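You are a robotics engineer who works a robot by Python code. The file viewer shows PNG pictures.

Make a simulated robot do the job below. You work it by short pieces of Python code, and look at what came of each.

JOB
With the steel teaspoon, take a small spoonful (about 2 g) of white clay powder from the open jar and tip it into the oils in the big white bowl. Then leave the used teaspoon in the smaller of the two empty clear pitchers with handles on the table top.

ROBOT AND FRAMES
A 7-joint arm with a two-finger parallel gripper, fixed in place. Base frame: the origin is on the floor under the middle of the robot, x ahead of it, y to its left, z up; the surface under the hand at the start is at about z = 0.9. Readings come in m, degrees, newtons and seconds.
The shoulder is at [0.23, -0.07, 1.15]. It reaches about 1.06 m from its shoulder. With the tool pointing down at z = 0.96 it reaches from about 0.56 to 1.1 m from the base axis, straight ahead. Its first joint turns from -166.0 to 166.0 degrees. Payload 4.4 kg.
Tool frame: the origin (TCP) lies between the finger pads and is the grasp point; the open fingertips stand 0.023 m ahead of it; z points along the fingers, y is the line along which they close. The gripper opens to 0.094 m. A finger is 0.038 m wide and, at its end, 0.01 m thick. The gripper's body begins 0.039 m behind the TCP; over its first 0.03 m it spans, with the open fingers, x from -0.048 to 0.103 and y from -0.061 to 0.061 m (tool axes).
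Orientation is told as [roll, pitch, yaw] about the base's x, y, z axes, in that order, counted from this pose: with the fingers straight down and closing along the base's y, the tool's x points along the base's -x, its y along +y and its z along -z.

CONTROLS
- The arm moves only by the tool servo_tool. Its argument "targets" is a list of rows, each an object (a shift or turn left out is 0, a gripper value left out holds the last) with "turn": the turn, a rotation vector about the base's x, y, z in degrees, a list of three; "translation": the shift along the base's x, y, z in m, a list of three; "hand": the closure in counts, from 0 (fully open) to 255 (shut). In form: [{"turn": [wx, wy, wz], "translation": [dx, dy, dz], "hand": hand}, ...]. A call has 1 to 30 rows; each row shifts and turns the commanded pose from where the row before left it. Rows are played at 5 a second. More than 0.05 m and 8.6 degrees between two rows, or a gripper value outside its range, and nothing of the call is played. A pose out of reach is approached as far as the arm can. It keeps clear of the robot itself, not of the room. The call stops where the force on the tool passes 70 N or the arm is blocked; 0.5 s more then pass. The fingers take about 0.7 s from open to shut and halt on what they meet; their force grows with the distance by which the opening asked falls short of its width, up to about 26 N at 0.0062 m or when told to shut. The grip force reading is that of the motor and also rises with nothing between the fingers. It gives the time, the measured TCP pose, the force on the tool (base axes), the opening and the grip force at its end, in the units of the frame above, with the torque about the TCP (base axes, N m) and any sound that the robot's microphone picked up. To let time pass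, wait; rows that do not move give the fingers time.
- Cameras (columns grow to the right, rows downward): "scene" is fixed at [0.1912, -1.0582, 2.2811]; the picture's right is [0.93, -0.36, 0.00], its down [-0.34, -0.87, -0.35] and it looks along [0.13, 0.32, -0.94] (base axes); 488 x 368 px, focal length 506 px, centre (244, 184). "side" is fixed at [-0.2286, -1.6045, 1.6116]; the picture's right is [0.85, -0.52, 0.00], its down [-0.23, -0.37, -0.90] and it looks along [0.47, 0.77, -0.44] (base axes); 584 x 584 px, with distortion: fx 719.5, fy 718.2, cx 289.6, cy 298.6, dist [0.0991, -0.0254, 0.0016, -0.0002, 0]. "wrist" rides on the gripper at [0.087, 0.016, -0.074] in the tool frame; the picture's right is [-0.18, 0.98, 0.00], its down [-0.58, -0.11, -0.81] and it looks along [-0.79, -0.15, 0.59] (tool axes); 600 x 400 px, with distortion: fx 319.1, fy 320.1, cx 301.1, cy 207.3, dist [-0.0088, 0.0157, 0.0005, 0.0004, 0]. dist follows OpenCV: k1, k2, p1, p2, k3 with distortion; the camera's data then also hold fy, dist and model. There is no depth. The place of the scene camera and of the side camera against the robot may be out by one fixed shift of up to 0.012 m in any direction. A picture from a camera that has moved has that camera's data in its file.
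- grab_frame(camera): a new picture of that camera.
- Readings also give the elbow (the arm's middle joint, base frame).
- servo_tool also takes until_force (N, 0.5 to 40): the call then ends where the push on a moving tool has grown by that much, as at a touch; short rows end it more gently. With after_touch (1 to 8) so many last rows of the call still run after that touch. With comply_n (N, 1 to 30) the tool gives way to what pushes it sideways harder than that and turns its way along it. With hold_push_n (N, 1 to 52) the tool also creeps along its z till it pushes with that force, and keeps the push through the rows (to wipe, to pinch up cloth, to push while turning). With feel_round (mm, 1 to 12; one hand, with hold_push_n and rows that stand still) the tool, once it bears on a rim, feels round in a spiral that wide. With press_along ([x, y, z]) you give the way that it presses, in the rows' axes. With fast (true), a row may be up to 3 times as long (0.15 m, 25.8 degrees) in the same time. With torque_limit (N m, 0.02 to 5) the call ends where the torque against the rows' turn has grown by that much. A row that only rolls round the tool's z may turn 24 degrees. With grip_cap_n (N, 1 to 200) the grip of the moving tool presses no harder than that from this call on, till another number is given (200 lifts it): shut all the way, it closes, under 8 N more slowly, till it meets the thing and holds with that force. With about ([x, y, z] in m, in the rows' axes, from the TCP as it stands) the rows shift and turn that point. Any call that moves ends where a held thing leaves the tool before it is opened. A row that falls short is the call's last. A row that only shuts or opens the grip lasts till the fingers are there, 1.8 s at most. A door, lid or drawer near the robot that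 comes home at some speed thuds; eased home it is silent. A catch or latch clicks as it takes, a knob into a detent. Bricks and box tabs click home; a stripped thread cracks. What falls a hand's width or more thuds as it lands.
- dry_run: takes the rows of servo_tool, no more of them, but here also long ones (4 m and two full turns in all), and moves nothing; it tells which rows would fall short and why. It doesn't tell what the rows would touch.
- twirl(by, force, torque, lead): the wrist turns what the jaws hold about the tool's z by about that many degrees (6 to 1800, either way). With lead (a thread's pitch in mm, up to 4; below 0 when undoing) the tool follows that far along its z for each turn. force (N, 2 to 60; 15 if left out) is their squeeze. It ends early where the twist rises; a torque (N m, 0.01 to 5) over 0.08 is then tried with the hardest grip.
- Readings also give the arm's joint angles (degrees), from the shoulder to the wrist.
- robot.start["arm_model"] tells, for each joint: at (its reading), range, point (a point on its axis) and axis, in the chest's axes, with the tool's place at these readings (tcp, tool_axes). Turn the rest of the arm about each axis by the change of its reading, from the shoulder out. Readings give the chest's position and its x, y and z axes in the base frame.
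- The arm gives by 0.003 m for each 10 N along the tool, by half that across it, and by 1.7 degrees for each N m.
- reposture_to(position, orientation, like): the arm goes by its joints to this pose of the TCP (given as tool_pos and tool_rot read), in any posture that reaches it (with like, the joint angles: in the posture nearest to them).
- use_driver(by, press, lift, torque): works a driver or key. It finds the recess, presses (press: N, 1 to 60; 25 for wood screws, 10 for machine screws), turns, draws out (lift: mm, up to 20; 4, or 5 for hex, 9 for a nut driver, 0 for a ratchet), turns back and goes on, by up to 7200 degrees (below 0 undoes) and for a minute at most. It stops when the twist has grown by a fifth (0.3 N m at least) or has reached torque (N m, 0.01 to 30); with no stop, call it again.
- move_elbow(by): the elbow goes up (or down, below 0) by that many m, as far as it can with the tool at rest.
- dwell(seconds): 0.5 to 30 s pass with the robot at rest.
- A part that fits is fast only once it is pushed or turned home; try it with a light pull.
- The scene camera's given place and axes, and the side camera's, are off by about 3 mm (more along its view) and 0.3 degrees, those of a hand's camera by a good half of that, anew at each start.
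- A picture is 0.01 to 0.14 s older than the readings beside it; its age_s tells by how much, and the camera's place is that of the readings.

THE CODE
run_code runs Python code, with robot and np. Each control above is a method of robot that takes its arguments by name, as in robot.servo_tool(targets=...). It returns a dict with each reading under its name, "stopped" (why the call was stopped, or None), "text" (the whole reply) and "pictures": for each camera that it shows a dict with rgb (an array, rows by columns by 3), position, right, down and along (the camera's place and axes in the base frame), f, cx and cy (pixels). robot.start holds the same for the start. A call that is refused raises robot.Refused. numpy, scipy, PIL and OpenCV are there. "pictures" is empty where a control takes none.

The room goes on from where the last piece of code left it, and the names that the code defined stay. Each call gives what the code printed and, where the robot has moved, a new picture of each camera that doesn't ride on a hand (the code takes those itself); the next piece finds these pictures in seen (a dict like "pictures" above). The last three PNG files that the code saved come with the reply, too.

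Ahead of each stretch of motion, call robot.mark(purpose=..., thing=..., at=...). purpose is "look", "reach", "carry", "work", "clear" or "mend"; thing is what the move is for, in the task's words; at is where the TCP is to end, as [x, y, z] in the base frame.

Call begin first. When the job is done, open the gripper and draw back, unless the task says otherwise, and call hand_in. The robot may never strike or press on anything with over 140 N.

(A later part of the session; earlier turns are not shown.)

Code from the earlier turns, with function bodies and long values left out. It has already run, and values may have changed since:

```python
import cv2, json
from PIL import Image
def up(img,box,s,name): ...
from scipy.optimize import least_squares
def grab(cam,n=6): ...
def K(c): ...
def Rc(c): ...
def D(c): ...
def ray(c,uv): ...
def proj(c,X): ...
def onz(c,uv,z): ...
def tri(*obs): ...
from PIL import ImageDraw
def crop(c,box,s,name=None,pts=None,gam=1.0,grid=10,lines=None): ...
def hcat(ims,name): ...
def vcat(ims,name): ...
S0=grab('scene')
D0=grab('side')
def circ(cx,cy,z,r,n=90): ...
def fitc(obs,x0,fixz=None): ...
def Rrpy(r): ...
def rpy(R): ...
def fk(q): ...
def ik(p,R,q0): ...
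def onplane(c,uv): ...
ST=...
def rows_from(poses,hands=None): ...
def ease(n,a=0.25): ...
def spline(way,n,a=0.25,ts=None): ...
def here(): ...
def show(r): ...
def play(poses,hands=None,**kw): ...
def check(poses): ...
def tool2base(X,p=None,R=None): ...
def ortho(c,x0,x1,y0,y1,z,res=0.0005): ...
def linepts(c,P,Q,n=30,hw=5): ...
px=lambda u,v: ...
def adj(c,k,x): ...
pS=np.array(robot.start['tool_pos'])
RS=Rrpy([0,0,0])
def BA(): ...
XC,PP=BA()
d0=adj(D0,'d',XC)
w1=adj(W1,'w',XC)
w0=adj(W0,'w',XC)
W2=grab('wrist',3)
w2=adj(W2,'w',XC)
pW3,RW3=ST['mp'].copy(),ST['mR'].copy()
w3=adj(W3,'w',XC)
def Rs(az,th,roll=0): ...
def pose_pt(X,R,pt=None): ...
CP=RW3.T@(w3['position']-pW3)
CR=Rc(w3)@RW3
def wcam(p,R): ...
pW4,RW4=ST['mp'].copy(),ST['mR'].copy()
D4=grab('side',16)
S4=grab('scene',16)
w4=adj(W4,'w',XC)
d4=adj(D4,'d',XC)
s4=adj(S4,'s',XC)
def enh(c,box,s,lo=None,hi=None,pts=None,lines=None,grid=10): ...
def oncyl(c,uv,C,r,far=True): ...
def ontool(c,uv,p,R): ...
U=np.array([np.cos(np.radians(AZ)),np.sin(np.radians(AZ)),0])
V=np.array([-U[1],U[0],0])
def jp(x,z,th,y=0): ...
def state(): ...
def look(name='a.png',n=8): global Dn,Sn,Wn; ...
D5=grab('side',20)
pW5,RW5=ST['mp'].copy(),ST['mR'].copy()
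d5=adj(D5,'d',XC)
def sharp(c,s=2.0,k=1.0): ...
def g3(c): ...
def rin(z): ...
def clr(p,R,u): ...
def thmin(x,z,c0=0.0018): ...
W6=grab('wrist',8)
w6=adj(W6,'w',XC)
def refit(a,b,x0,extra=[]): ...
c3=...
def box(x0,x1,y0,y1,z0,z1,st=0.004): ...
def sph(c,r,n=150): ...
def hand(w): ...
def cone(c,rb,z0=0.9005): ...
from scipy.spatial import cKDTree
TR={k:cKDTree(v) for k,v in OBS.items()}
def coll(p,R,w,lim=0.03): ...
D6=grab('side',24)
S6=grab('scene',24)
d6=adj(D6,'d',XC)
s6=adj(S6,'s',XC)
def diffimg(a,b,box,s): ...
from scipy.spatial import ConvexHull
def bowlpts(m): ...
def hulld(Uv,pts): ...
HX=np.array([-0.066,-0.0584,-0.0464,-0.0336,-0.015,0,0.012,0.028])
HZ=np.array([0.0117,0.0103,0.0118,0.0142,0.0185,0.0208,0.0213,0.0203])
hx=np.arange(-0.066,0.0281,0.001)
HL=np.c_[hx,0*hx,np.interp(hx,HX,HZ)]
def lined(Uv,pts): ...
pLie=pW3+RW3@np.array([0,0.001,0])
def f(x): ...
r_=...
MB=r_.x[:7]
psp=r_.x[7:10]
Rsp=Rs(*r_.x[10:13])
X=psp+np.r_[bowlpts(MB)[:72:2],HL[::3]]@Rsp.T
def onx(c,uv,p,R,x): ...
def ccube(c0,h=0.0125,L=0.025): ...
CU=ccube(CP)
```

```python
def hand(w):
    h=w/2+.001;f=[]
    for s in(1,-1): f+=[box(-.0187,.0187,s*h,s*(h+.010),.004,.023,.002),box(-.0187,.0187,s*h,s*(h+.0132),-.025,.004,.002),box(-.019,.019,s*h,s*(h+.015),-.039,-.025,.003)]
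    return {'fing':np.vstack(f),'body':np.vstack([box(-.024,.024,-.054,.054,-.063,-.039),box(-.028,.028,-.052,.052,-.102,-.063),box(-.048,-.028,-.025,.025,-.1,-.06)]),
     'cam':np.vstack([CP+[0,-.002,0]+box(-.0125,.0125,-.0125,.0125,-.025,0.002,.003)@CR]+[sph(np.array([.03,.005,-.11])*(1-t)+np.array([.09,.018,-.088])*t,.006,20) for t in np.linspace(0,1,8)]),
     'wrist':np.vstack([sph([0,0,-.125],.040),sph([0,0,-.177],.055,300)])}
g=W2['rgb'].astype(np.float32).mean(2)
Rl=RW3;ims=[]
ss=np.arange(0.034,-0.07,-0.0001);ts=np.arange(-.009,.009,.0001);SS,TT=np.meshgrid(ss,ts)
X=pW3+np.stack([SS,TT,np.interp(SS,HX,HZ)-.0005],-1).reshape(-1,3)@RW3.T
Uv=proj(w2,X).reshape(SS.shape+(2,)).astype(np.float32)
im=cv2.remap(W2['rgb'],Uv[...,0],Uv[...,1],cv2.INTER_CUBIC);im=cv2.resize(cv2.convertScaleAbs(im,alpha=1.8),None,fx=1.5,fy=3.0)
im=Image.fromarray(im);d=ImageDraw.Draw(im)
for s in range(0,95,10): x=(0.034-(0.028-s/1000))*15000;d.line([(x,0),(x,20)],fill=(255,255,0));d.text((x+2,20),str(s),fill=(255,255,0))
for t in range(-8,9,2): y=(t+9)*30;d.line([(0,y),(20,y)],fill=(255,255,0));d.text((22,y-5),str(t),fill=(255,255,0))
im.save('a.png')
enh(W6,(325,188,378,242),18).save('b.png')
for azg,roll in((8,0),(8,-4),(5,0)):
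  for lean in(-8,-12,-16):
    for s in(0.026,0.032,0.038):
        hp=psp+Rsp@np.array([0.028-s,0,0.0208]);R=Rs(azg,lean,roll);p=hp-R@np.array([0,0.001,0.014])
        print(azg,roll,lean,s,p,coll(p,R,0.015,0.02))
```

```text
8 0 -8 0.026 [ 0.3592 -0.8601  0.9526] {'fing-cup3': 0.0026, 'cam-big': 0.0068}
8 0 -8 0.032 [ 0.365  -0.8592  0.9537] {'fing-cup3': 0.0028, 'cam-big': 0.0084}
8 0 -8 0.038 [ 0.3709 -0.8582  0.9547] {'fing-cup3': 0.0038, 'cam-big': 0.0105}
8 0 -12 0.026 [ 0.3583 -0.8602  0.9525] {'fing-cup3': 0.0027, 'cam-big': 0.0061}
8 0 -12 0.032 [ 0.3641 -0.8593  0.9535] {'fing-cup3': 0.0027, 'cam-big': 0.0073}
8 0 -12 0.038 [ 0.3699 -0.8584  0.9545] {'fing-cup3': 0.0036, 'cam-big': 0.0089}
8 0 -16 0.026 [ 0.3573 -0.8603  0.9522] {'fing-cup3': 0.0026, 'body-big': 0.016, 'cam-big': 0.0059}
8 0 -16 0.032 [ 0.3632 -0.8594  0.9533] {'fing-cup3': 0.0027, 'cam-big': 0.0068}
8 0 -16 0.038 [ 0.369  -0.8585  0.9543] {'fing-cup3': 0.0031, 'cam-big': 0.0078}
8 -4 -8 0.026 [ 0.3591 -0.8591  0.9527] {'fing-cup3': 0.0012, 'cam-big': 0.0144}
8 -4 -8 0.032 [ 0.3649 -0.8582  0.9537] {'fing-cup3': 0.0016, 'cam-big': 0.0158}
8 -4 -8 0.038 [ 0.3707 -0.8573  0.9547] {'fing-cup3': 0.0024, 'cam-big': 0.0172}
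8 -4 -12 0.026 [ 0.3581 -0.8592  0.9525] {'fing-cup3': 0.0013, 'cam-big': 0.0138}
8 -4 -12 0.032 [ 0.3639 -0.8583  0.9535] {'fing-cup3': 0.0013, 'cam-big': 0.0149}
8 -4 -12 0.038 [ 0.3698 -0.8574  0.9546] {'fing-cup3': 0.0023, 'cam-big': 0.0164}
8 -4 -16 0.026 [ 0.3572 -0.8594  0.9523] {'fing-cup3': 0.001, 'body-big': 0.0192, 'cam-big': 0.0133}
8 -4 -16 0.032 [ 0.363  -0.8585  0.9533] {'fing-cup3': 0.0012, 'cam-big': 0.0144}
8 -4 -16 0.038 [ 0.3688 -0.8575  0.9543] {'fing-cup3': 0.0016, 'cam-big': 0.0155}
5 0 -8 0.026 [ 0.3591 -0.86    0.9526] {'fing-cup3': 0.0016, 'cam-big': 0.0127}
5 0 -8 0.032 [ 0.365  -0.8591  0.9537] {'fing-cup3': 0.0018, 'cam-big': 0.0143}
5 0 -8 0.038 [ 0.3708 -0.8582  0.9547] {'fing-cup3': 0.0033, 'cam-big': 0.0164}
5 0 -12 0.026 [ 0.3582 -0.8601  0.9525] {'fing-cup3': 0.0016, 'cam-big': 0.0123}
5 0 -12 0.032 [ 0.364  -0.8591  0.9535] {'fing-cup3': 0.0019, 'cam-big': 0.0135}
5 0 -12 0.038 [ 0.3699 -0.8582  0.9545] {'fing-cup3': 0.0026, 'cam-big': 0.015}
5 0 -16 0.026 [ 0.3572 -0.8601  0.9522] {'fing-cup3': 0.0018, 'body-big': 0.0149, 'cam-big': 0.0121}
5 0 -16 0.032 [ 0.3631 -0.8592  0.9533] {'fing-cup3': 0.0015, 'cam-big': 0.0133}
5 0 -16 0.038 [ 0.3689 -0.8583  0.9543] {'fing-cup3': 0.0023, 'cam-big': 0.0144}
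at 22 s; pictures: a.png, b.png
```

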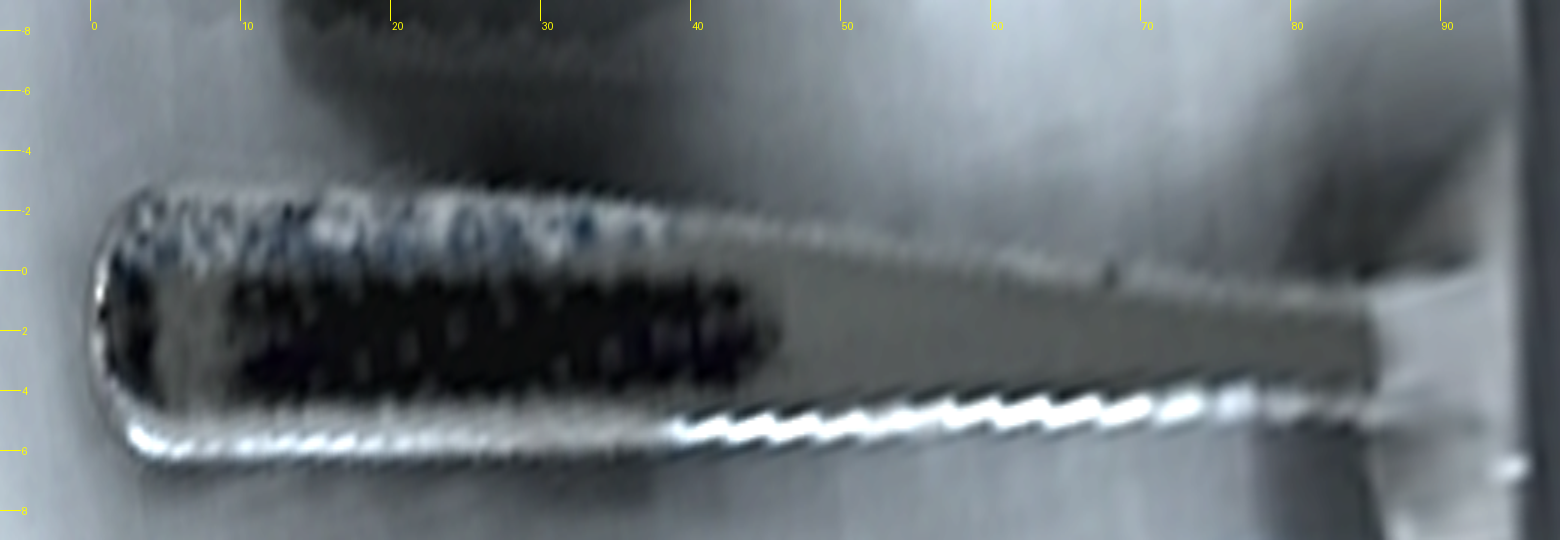

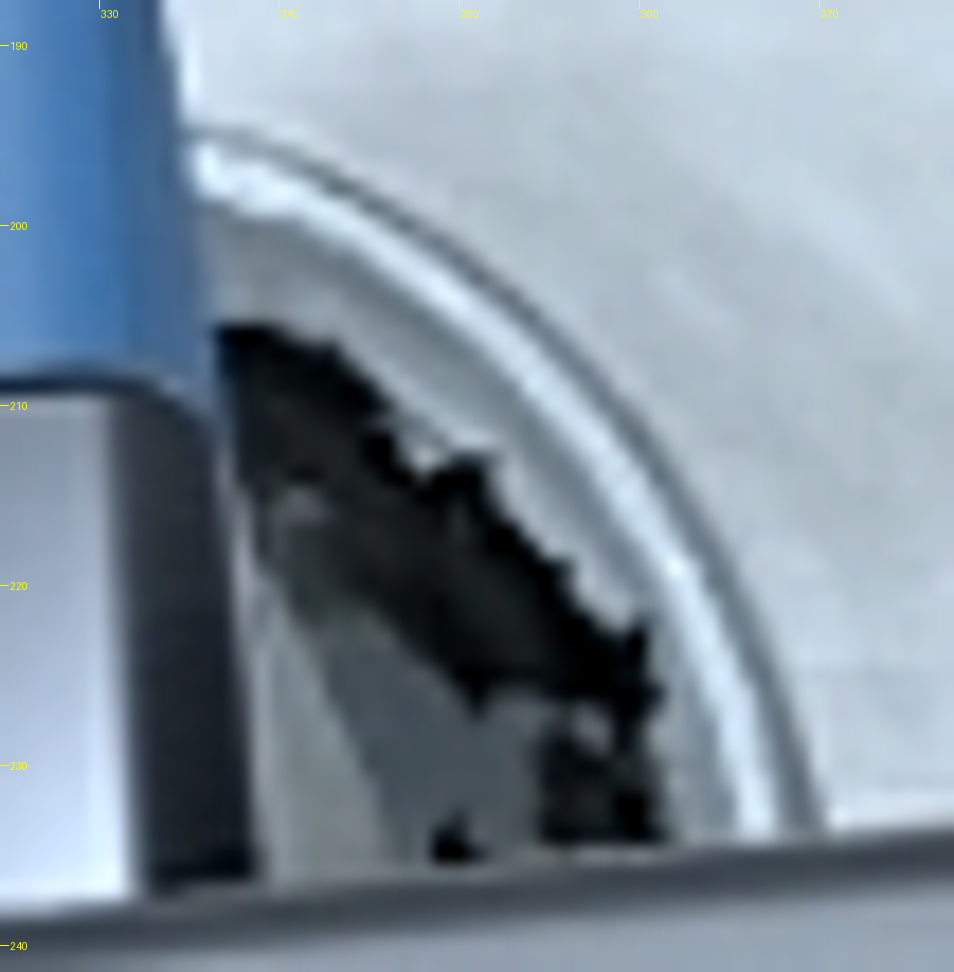

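```python
SPM=np.r_[bowlpts(MB),HL]
TR['spoon']=cKDTree(psp+SPM@Rsp.T)
Rg2=Rs(6,-10);hp=psp+Rsp@np.array([0.028-0.026,0,0.0208]);pg2=hp-Rg2@np.array([0,0.001,0.014])
pre=pg2+np.array([0,0,0.030])
poses=spline([here(),(np.array([0.405,-0.852,1.018]),Rs(5,42)),(np.array([0.372,-0.857,1.003]),Rs(5.5,6)),(pre,Rg2)],14)
for p,R in poses:print(p,np.round(rpy(R)),coll(p,R,0.016,0.02))
check(poses)
robot.mark(purpose='mend',thing='steel teaspoon, slipped onto the jar rim',at=[float(x) for x in pre])
r=play(poses,hands=[250,240,230,220]+[212]*10)
W7=grab('wrist',8);pW7,RW7=ST['mp'].copy(),ST['mR'].copy();w7=adj(W7,'w',XC)
D7=grab('side',16);S7=grab('scene',16);d7=adj(D7,'d',XC);s7=adj(S7,'s',XC)
X=psp+np.r_[bowlpts(MB)[:72:2],HL[::5]]@Rsp.T
crop(W7,(180,0,500,260),4,'a.png',gam=.7,pts=proj(w7,X),lines=[proj(w7,circ(*c3))],grid=20)
hcat([enh(D7,(335,355,425,440),9,pts=proj(d7,X)),enh(S7,(215,215,345,320),8,pts=proj(s7,X))],'b.png')
```

```text
[ 0.422  -0.85    1.0089] [-0. 59.  5.] {}
[ 0.4181 -0.8505  1.0121] [-0. 55.  5.] {}
[ 0.4126 -0.8511  1.0158] [-0. 50.  5.] {}
[ 0.4065 -0.8518  1.0179] [-0. 44.  5.] {}
[ 0.4005 -0.8526  1.0176] [ 0. 37.  5.] {}
[ 0.3945 -0.8534  1.0162] [ 0. 31.  5.] {}
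[ 0.3885 -0.8543  1.0137] [ 0. 25.  5.] {}
[ 0.3827 -0.8551  1.0105] [ 0. 18.  5.] {}
[ 0.3771 -0.8561  1.0068] [ 0. 12.  5.] {}
[ 0.3718 -0.857   1.0028] [0. 6. 6.] {}
[ 0.3668 -0.8581  0.9971] [0. 0. 6.] {'fing-cup3': 0.0177}
[ 0.3625 -0.8591  0.99  ] [ 0. -5.  6.] {'fing-cup3': 0.0095, 'cam-big': 0.0158}
[ 0.3597 -0.8598  0.9845] [ 0. -9.  6.] {'fing-cup3': 0.0052, 'fing-spoon': 0.0185, 'cam-big': 0.0112}
[ 0.3587 -0.8601  0.9825] [  0. -10.   6.] {'fing-cup3': 0.0049, 'fing-spoon': 0.0174, 'cam-big': 0.0104}
max step 0.008347646556040153 6.301079023292895 14
every row is in reach
clock: 25.1
tool_pos: [0.3591, -0.8596, 0.9823]
tool_rot: [0.0, -10.0, 6.2]
wrist_force: [0.4, 0.7, -0.5]
moment: [-0.02, 0.0, 0.01]
width: 0.0161
grip_force: 0.0
joint angles: [84.5, 60.2, 3.1, 62.3, 8.7, 57.5, -93.9]
elbow: [0.2702, -0.4929, 1.3454]
joints allow a turn about the tool's z of: [290.0, -100.0]
chest position: [0.2309, -0.0016, 1.1491]
chest axes: [[1.0, 0.0, -0.0009], [0.0, 1.0, 0.0017], [0.0009, -0.0017, 1.0]]
aim [ 0.3587 -0.8601  0.9825] [  0. -10.   6.]
at 25 s; pictures: scene, side, a.png, b.png
```

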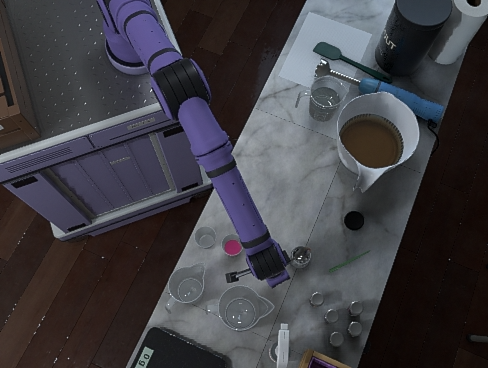

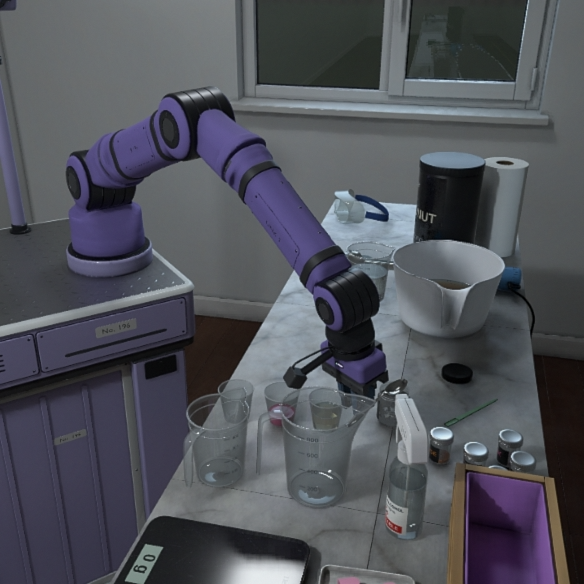

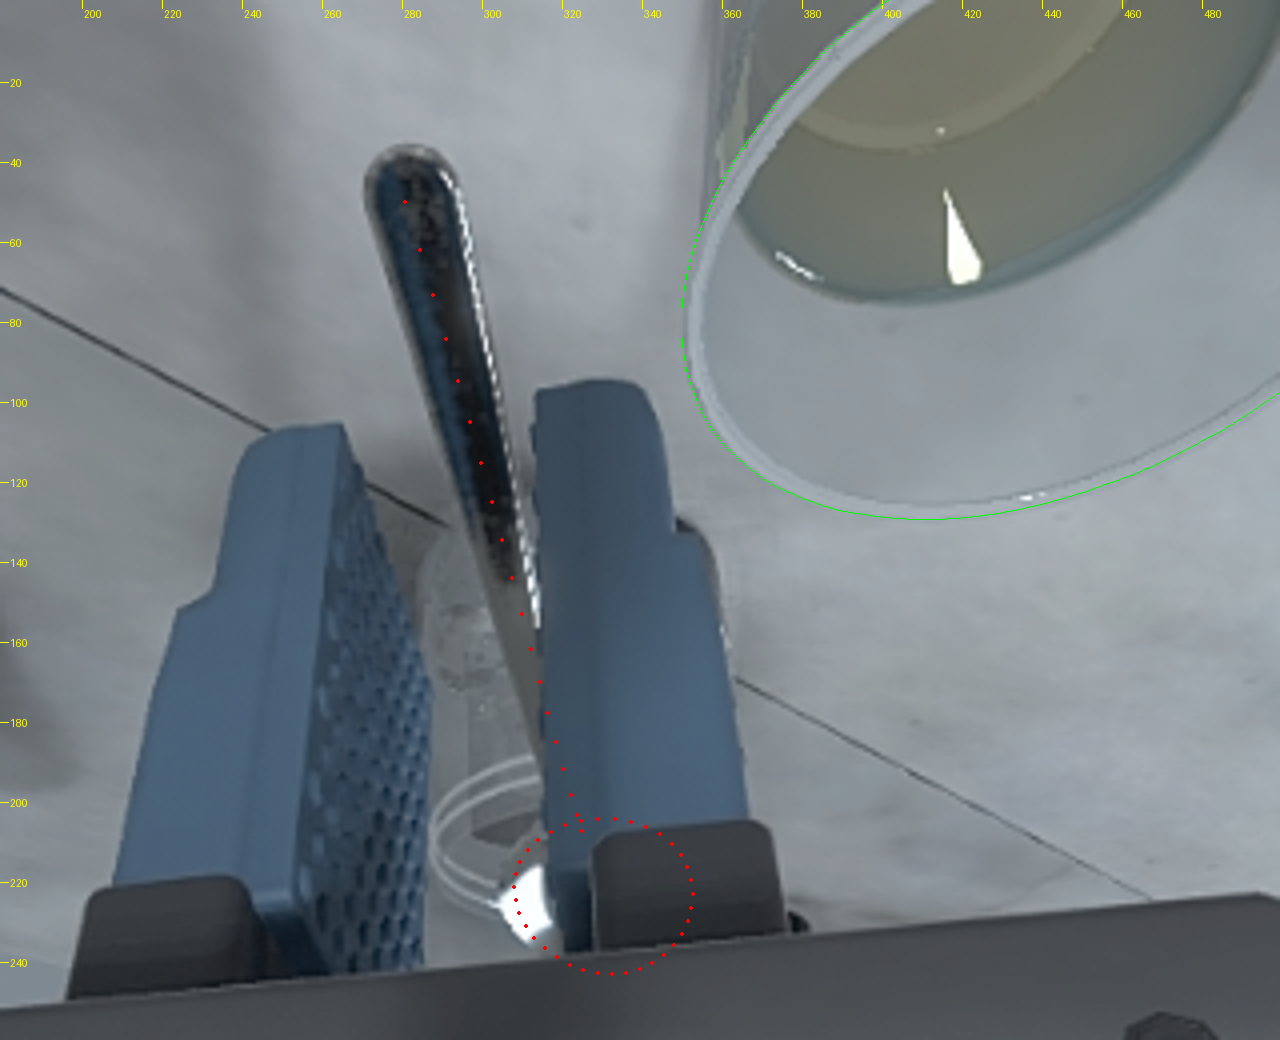

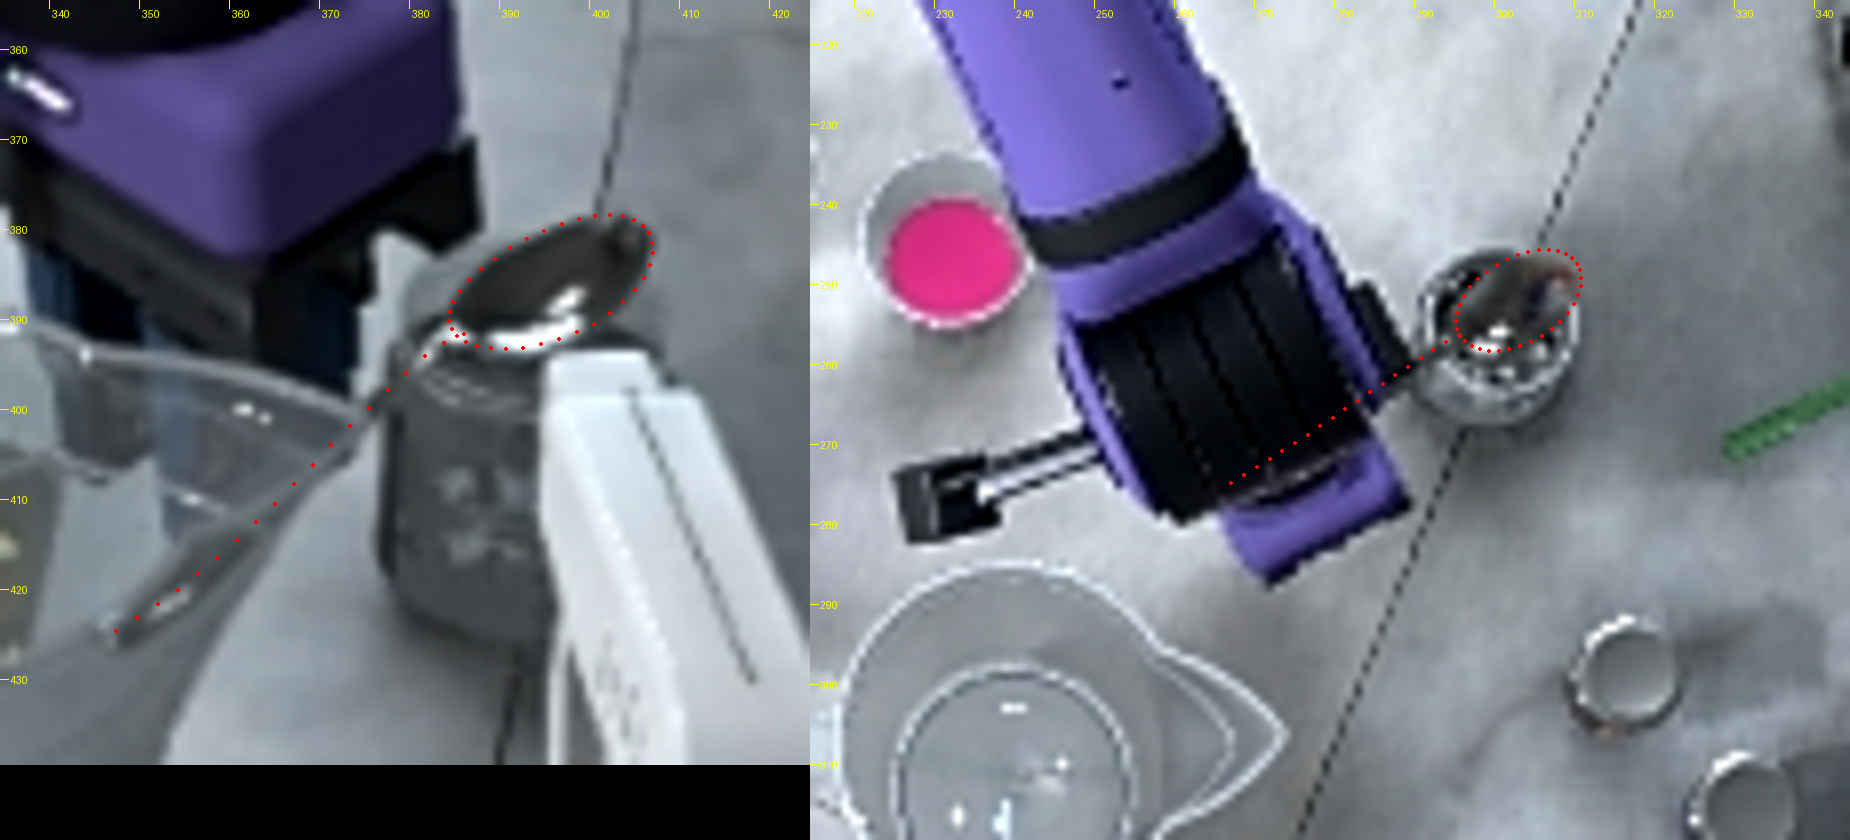

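```python
g=W7['rgb'].astype(float).mean(2)
enh(W7,(262,28,335,165),9).save('a.png')
a=diffimg(S7,S0,(150,130,430,368),4);b=diffimg(D7,D0,(200,300,560,520),3)
a.save('b.png');b.save('c.png')
```

```text
at 25 s; pictures: a.png, b.png, c.png
```

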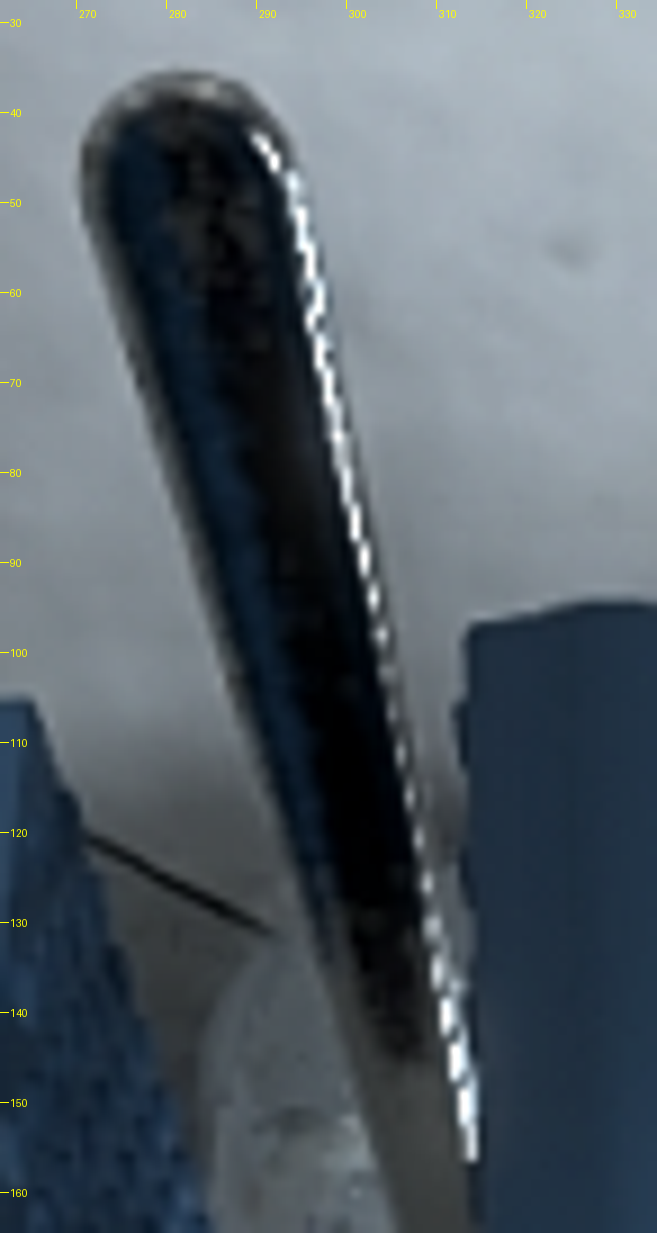

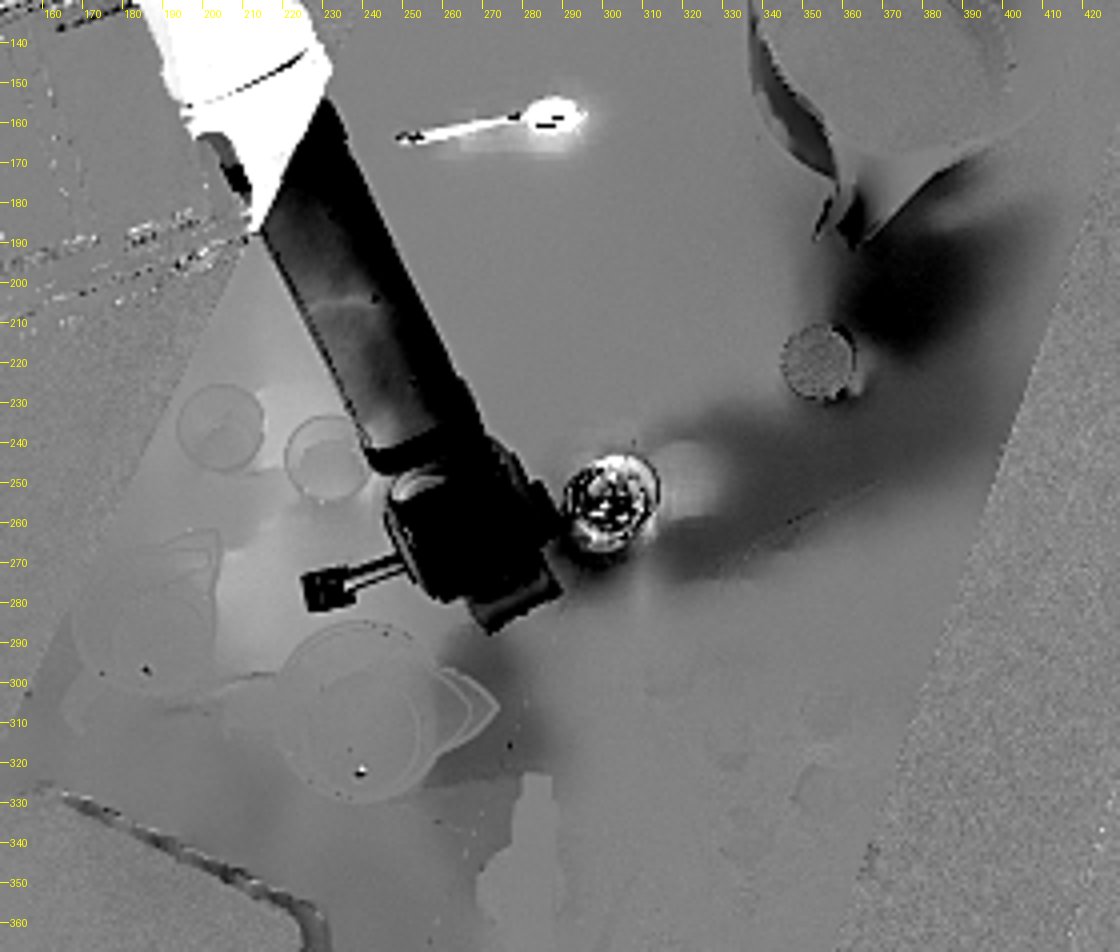

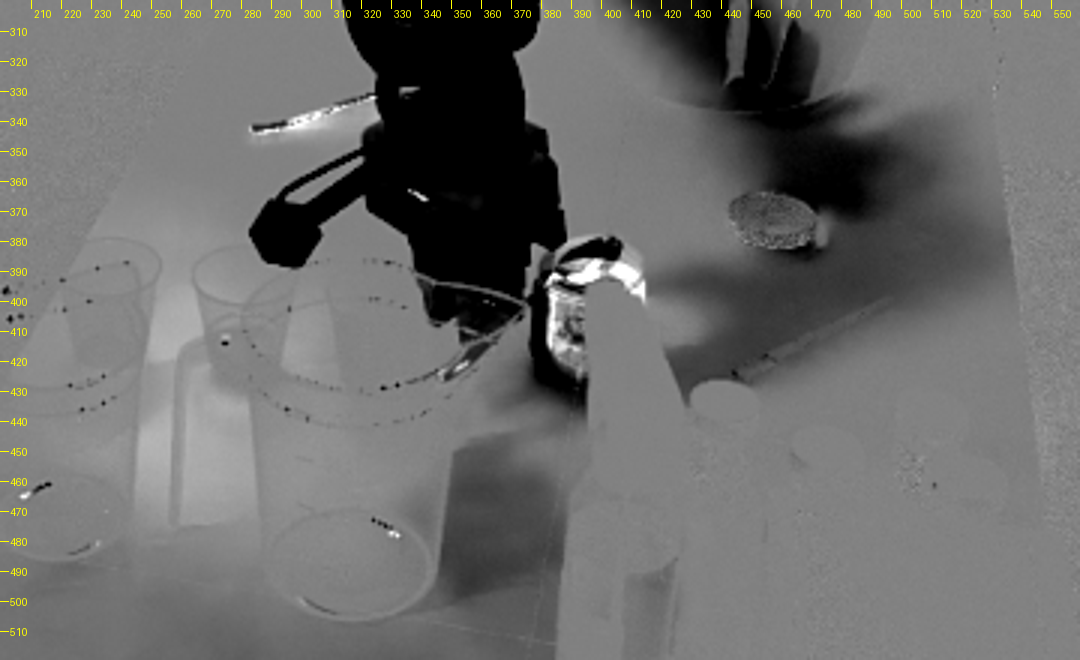

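```python
Bp=bowlpts(MB)
def f(x):
    R=Rs(*x[3:6]);p=x[:3];o=[]
    o+=list(hulld(proj(d6,p+Bp@R.T),[(385,388),(390,382.5),(395,380.3),(400,379),(404,378.6),(407,381.5),(405,387),(401,391),(393,394)])/1.0)
    o+=list(hulld(proj(w7,p+Bp@R.T),[(303.7,225),(307,231.5),(312,235.5),(307,211)])/2.0)
    E=p+R@HL[-1]
    for c,uv,sg in((s6,(265,275.6),.8),(d6,(345,426),1),(w6,(297,66),2),(w7,(280.5,36),1.5)):o+=list((proj(c,E)[0]-uv)/sg)
    o+=list(lined(proj(d6,p+HL@R.T),[(383,392),(376,399.5),(368,407),(357,417)])/1)
    o+=list(lined(proj(s6,p+HL@R.T),[(287,262),(278,267.7),(270,272.5)])/.7)
    o+=list(lined(proj(w7,p+HL@R.T),[(283.3,52),(288.7,75),(295,100),(301,125),(306.5,146)])/.5)
    o.append(x[5]/8)
    return np.array(o)
r_=least_squares(f,np.r_[psp,8,-10,0],x_scale=np.r_[[.001]*3,1,1,1],loss='soft_l1');print(r_.x,np.round(r_.fun,1))
psp=r_.x[:3];Rsp=Rs(*r_.x[3:6]);print('end',psp+Rsp@HL[-1],'neck',psp+Rsp@HL[0],'tip',psp+Rsp@Bp[36])
print('handle in the tool frame now');print(((psp+HL[::-10]@Rsp.T)-pW7)@RW7)
J2=fitc([(s7,[(310.3,254.5),(308.5,260),(303.5,263.6),(297,262.3),(293,258),(292,253)]),(w7,[(287,209),(292,198),(302,191.5),(313,188.5),(290,218),(297,223.5)]),(w6,[(337,197),(350,204),(360,215),(366,228)])],[0.445,-0.847,0.954,0.024],fixz=0.9535);print(J2)
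enh(S7,(285,240,320,272),25,lines=[proj(s7,circ(*J2[0]))]).save('a.png')
crop(W7,(270,120,370,245),8,'b.png',gam=.6,lines=[proj(w7,circ(*J2[0]))],pts=proj(w7,psp+Bp[:72]@Rsp.T))
```

```text
[  0.3575  -0.8578   0.9599   7.4231 -10.8986  -3.9342] [ 0.1  0.5 -0.  -0.4 -0.2 -0.5 -0.4 -0.2 -0.1  0.3 -0.3 -1.2  0.9  0.3
  0.  -0.3 -0.   0.5 -1.3 -1.3  0.   1.1 -0.1  0.1  0.4  0.3  0.4  0.5
  0.9 -0.5 -0.6 -0.8  0.2 -0.5]
end [ 0.3342 -0.8622  0.9347] neck [ 0.4241 -0.8499  0.9609] tip [ 0.4686 -0.8442  0.9676]
handle in the tool frame now
[[ 0.0329  0.0001  0.0426]
 [ 0.0229  0.0003  0.043 ]
 [ 0.0129  0.0004  0.0431]
 [ 0.0029  0.0007  0.0423]
 [-0.007   0.001   0.0406]
 [-0.017   0.0014  0.0384]
 [-0.027   0.0017  0.0359]
 [-0.0369  0.002   0.0338]
 [-0.0469  0.0024  0.0321]
 [-0.0569  0.0026  0.0318]]
(array([ 0.441 , -0.8491,  0.9535,  0.0244]), np.float64(0.0017))
at 25 s; pictures: a.png, b.png
```

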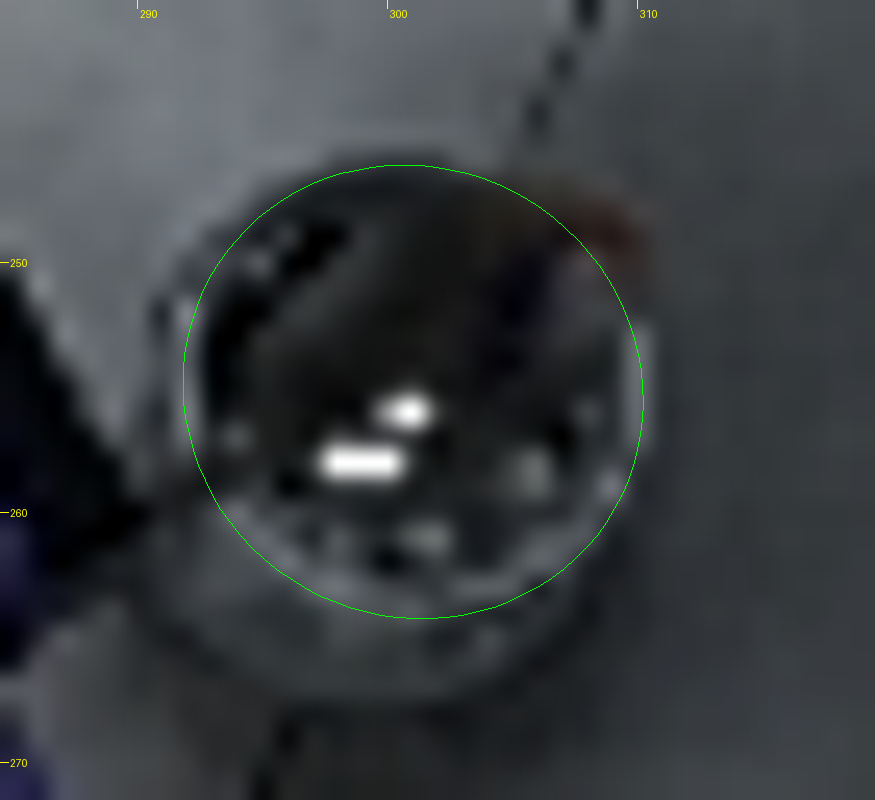

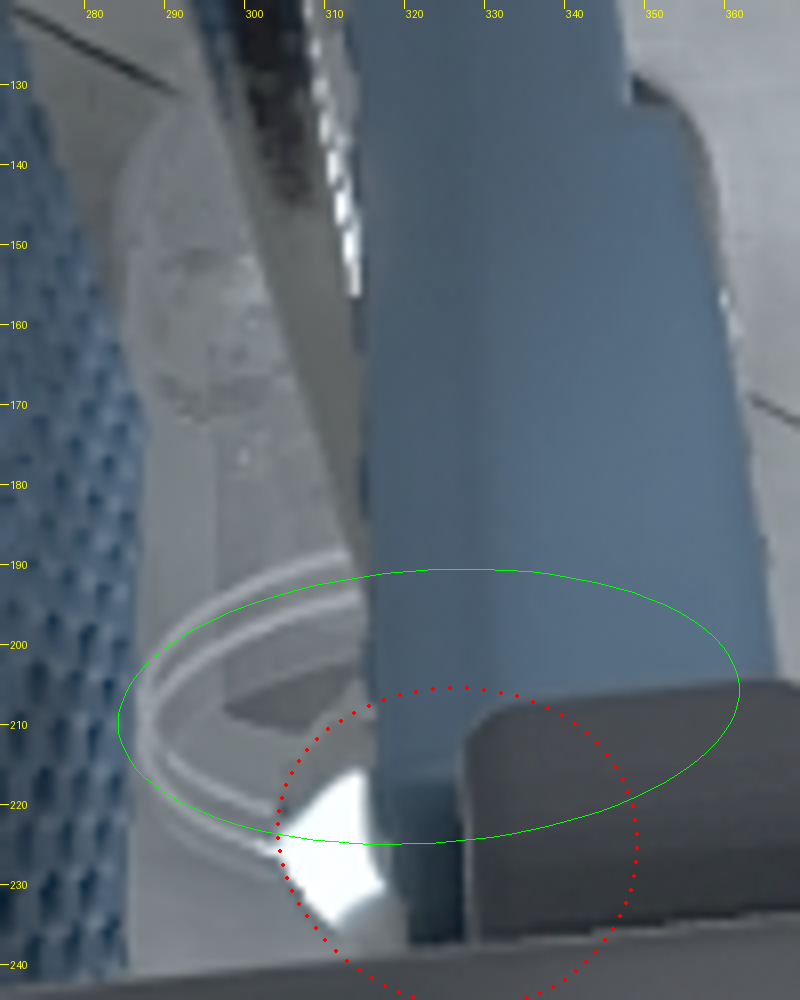

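```python
TR['spoon']=cKDTree(psp+SPM@Rsp.T)
Rg2=Rs(6.5,-10)
dp=np.array([0,0,-0.0295])-U*0.003-V*0.0013
pg2=ST['p']+dp
print(coll(pW7+dp,RW7,0.0161,0.02));print(((psp+HL[::-10]@Rsp.T)-pW7-dp)@RW7)
poses=spline([here(),(ST['p']+dp*[1,1,0.35],Rg2),(pg2,Rg2)],8)
robot.mark(purpose='mend',thing='steel teaspoon, gripped anew',at=[float(x) for x in pg2])
r=play(poses,until_force=3)
W8=grab('wrist',6);pW8,RW8=ST['mp'].copy(),ST['mR'].copy();w8=adj(W8,'w',XC)
X=psp+np.r_[HL[::-5]]@Rsp.T
crop(W8,(180,20,500,260),4,'a.png',gam=.7,pts=proj(w8,X),lines=[proj(w8,circ(*c3))],grid=20)
print(coll(pW8,RW8,0.0161,0.02));print(((psp+HL[::-10]@Rsp.T)-pW8)@RW8)
```

```text
{'fing-cup3': 0.0023, 'fing-spoon': 0.0068, 'cam-big': 0.0089}
[[ 0.0248  0.0013  0.014 ]
 [ 0.0148  0.0015  0.0145]
 [ 0.0048  0.0017  0.0146]
 [-0.0052  0.0019  0.0138]
 [-0.0151  0.0022  0.0121]
 [-0.0251  0.0026  0.0098]
 [-0.0351  0.0029  0.0074]
 [-0.045   0.0033  0.0053]
 [-0.055   0.0036  0.0036]
 [-0.065   0.0038  0.0033]]
clock: 27.1
tool_pos: [0.3544, -0.8617, 0.953]
tool_rot: [0.1, -10.0, 6.5]
wrist_force: [0.5, 0.0, 0.4]
moment: [-0.02, -0.01, -0.02]
width: 0.0161
grip_force: 0.0
joint angles: [84.9, 62.7, 3.3, 61.5, 8.5, 56.1, -94.8]
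elbow: [0.2739, -0.5018, 1.326]
joints allow a turn about the tool's z of: [290.0, -100.0]
chest position: [0.2309, -0.0016, 1.1491]
chest axes: [[1.0, 0.0, -0.0009], [0.0, 1.0, 0.0016], [0.0009, -0.0016, 1.0]]
aim [ 0.3558 -0.8616  0.953 ] [  0.  -10.    6.5]
{'fing-cup3': 0.0027, 'fing-spoon': 0.0065, 'cam-big': 0.0074}
[[ 0.023   0.0017  0.0146]
 [ 0.013   0.0019  0.015 ]
 [ 0.003   0.002   0.0151]
 [-0.007   0.0022  0.0143]
 [-0.017   0.0025  0.0126]
 [-0.0269  0.0028  0.0104]
 [-0.0369  0.0031  0.0079]
 [-0.0469  0.0034  0.0058]
 [-0.0568  0.0036  0.0041]
 [-0.0668  0.0038  0.0038]]
at 27 s; pictures: scene, side, a.png
```

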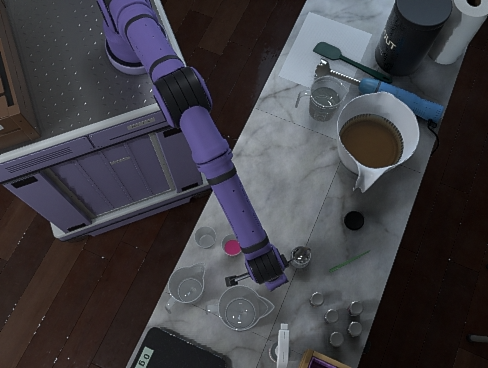

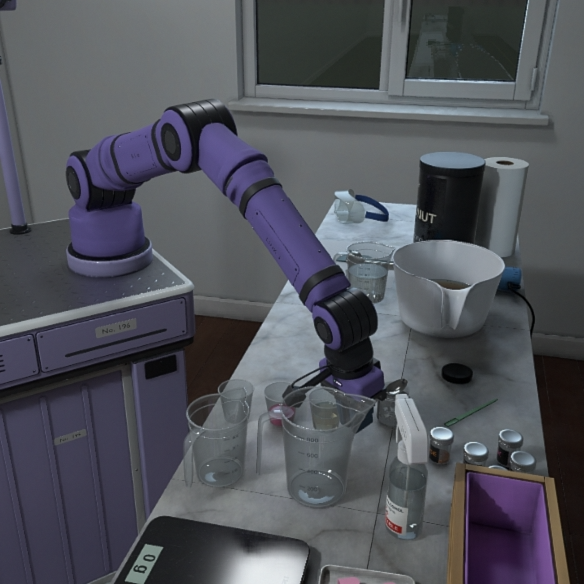

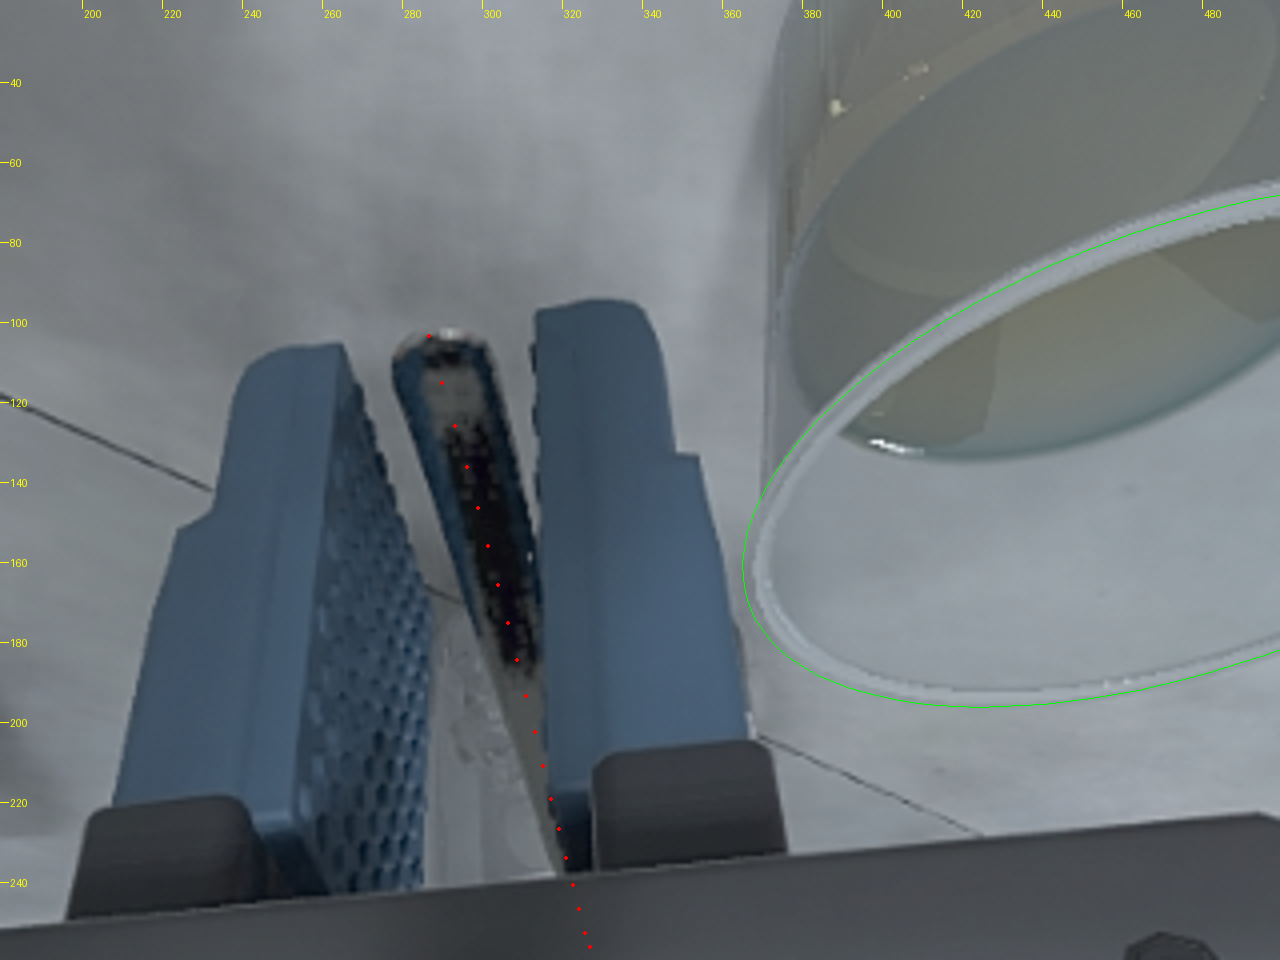

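```python
r=play([here()],hands=[255],grip_cap_n=200)
W9=grab('wrist',8);pW9,RW9=ST['mp'].copy(),ST['mR'].copy();w9=adj(W9,'w',XC)
D9=grab('side',16);S9=grab('scene',16);d9=adj(D9,'d',XC);s9=adj(S9,'s',XC)
X=psp+np.r_[bowlpts(MB)[:72:2],HL[::-5]]@Rsp.T
crop(W9,(220,70,400,250),6,'a.png',gam=.6,pts=proj(w9,X),grid=20)
hcat([enh(D9,(355,360,425,430),12,pts=proj(d9,X)),enh(S9,(275,235,325,280),16,pts=proj(s9,X))],'b.png')
```

```text
clock: 27.7
tool_pos: [0.3547, -0.8614, 0.9525]
tool_rot: [0.2, -10.0, 6.5]
wrist_force: [0.2, 0.3, 0.0]
mean force: [0.07, 0.39, 0.15]
moment: [-0.02, -0.03, 0.02]
width: 0.0083
grip_force: 25.7
joint angles: [84.8, 62.7, 3.3, 61.6, 8.5, 56.1, -94.8]
elbow: [0.2718, -0.503, 1.3264]
joints allow a turn about the tool's z of: [290.0, -100.0]
chest position: [0.2309, -0.0016, 1.1491]
chest axes: [[1.0, 0.0, -0.0009], [0.0, 1.0, 0.0016], [0.0009, -0.0016, 1.0]]
aim [ 0.3558 -0.8616  0.953 ] [  0.  -10.    6.5]
at 28 s; pictures: scene, side, a.png, b.png
```

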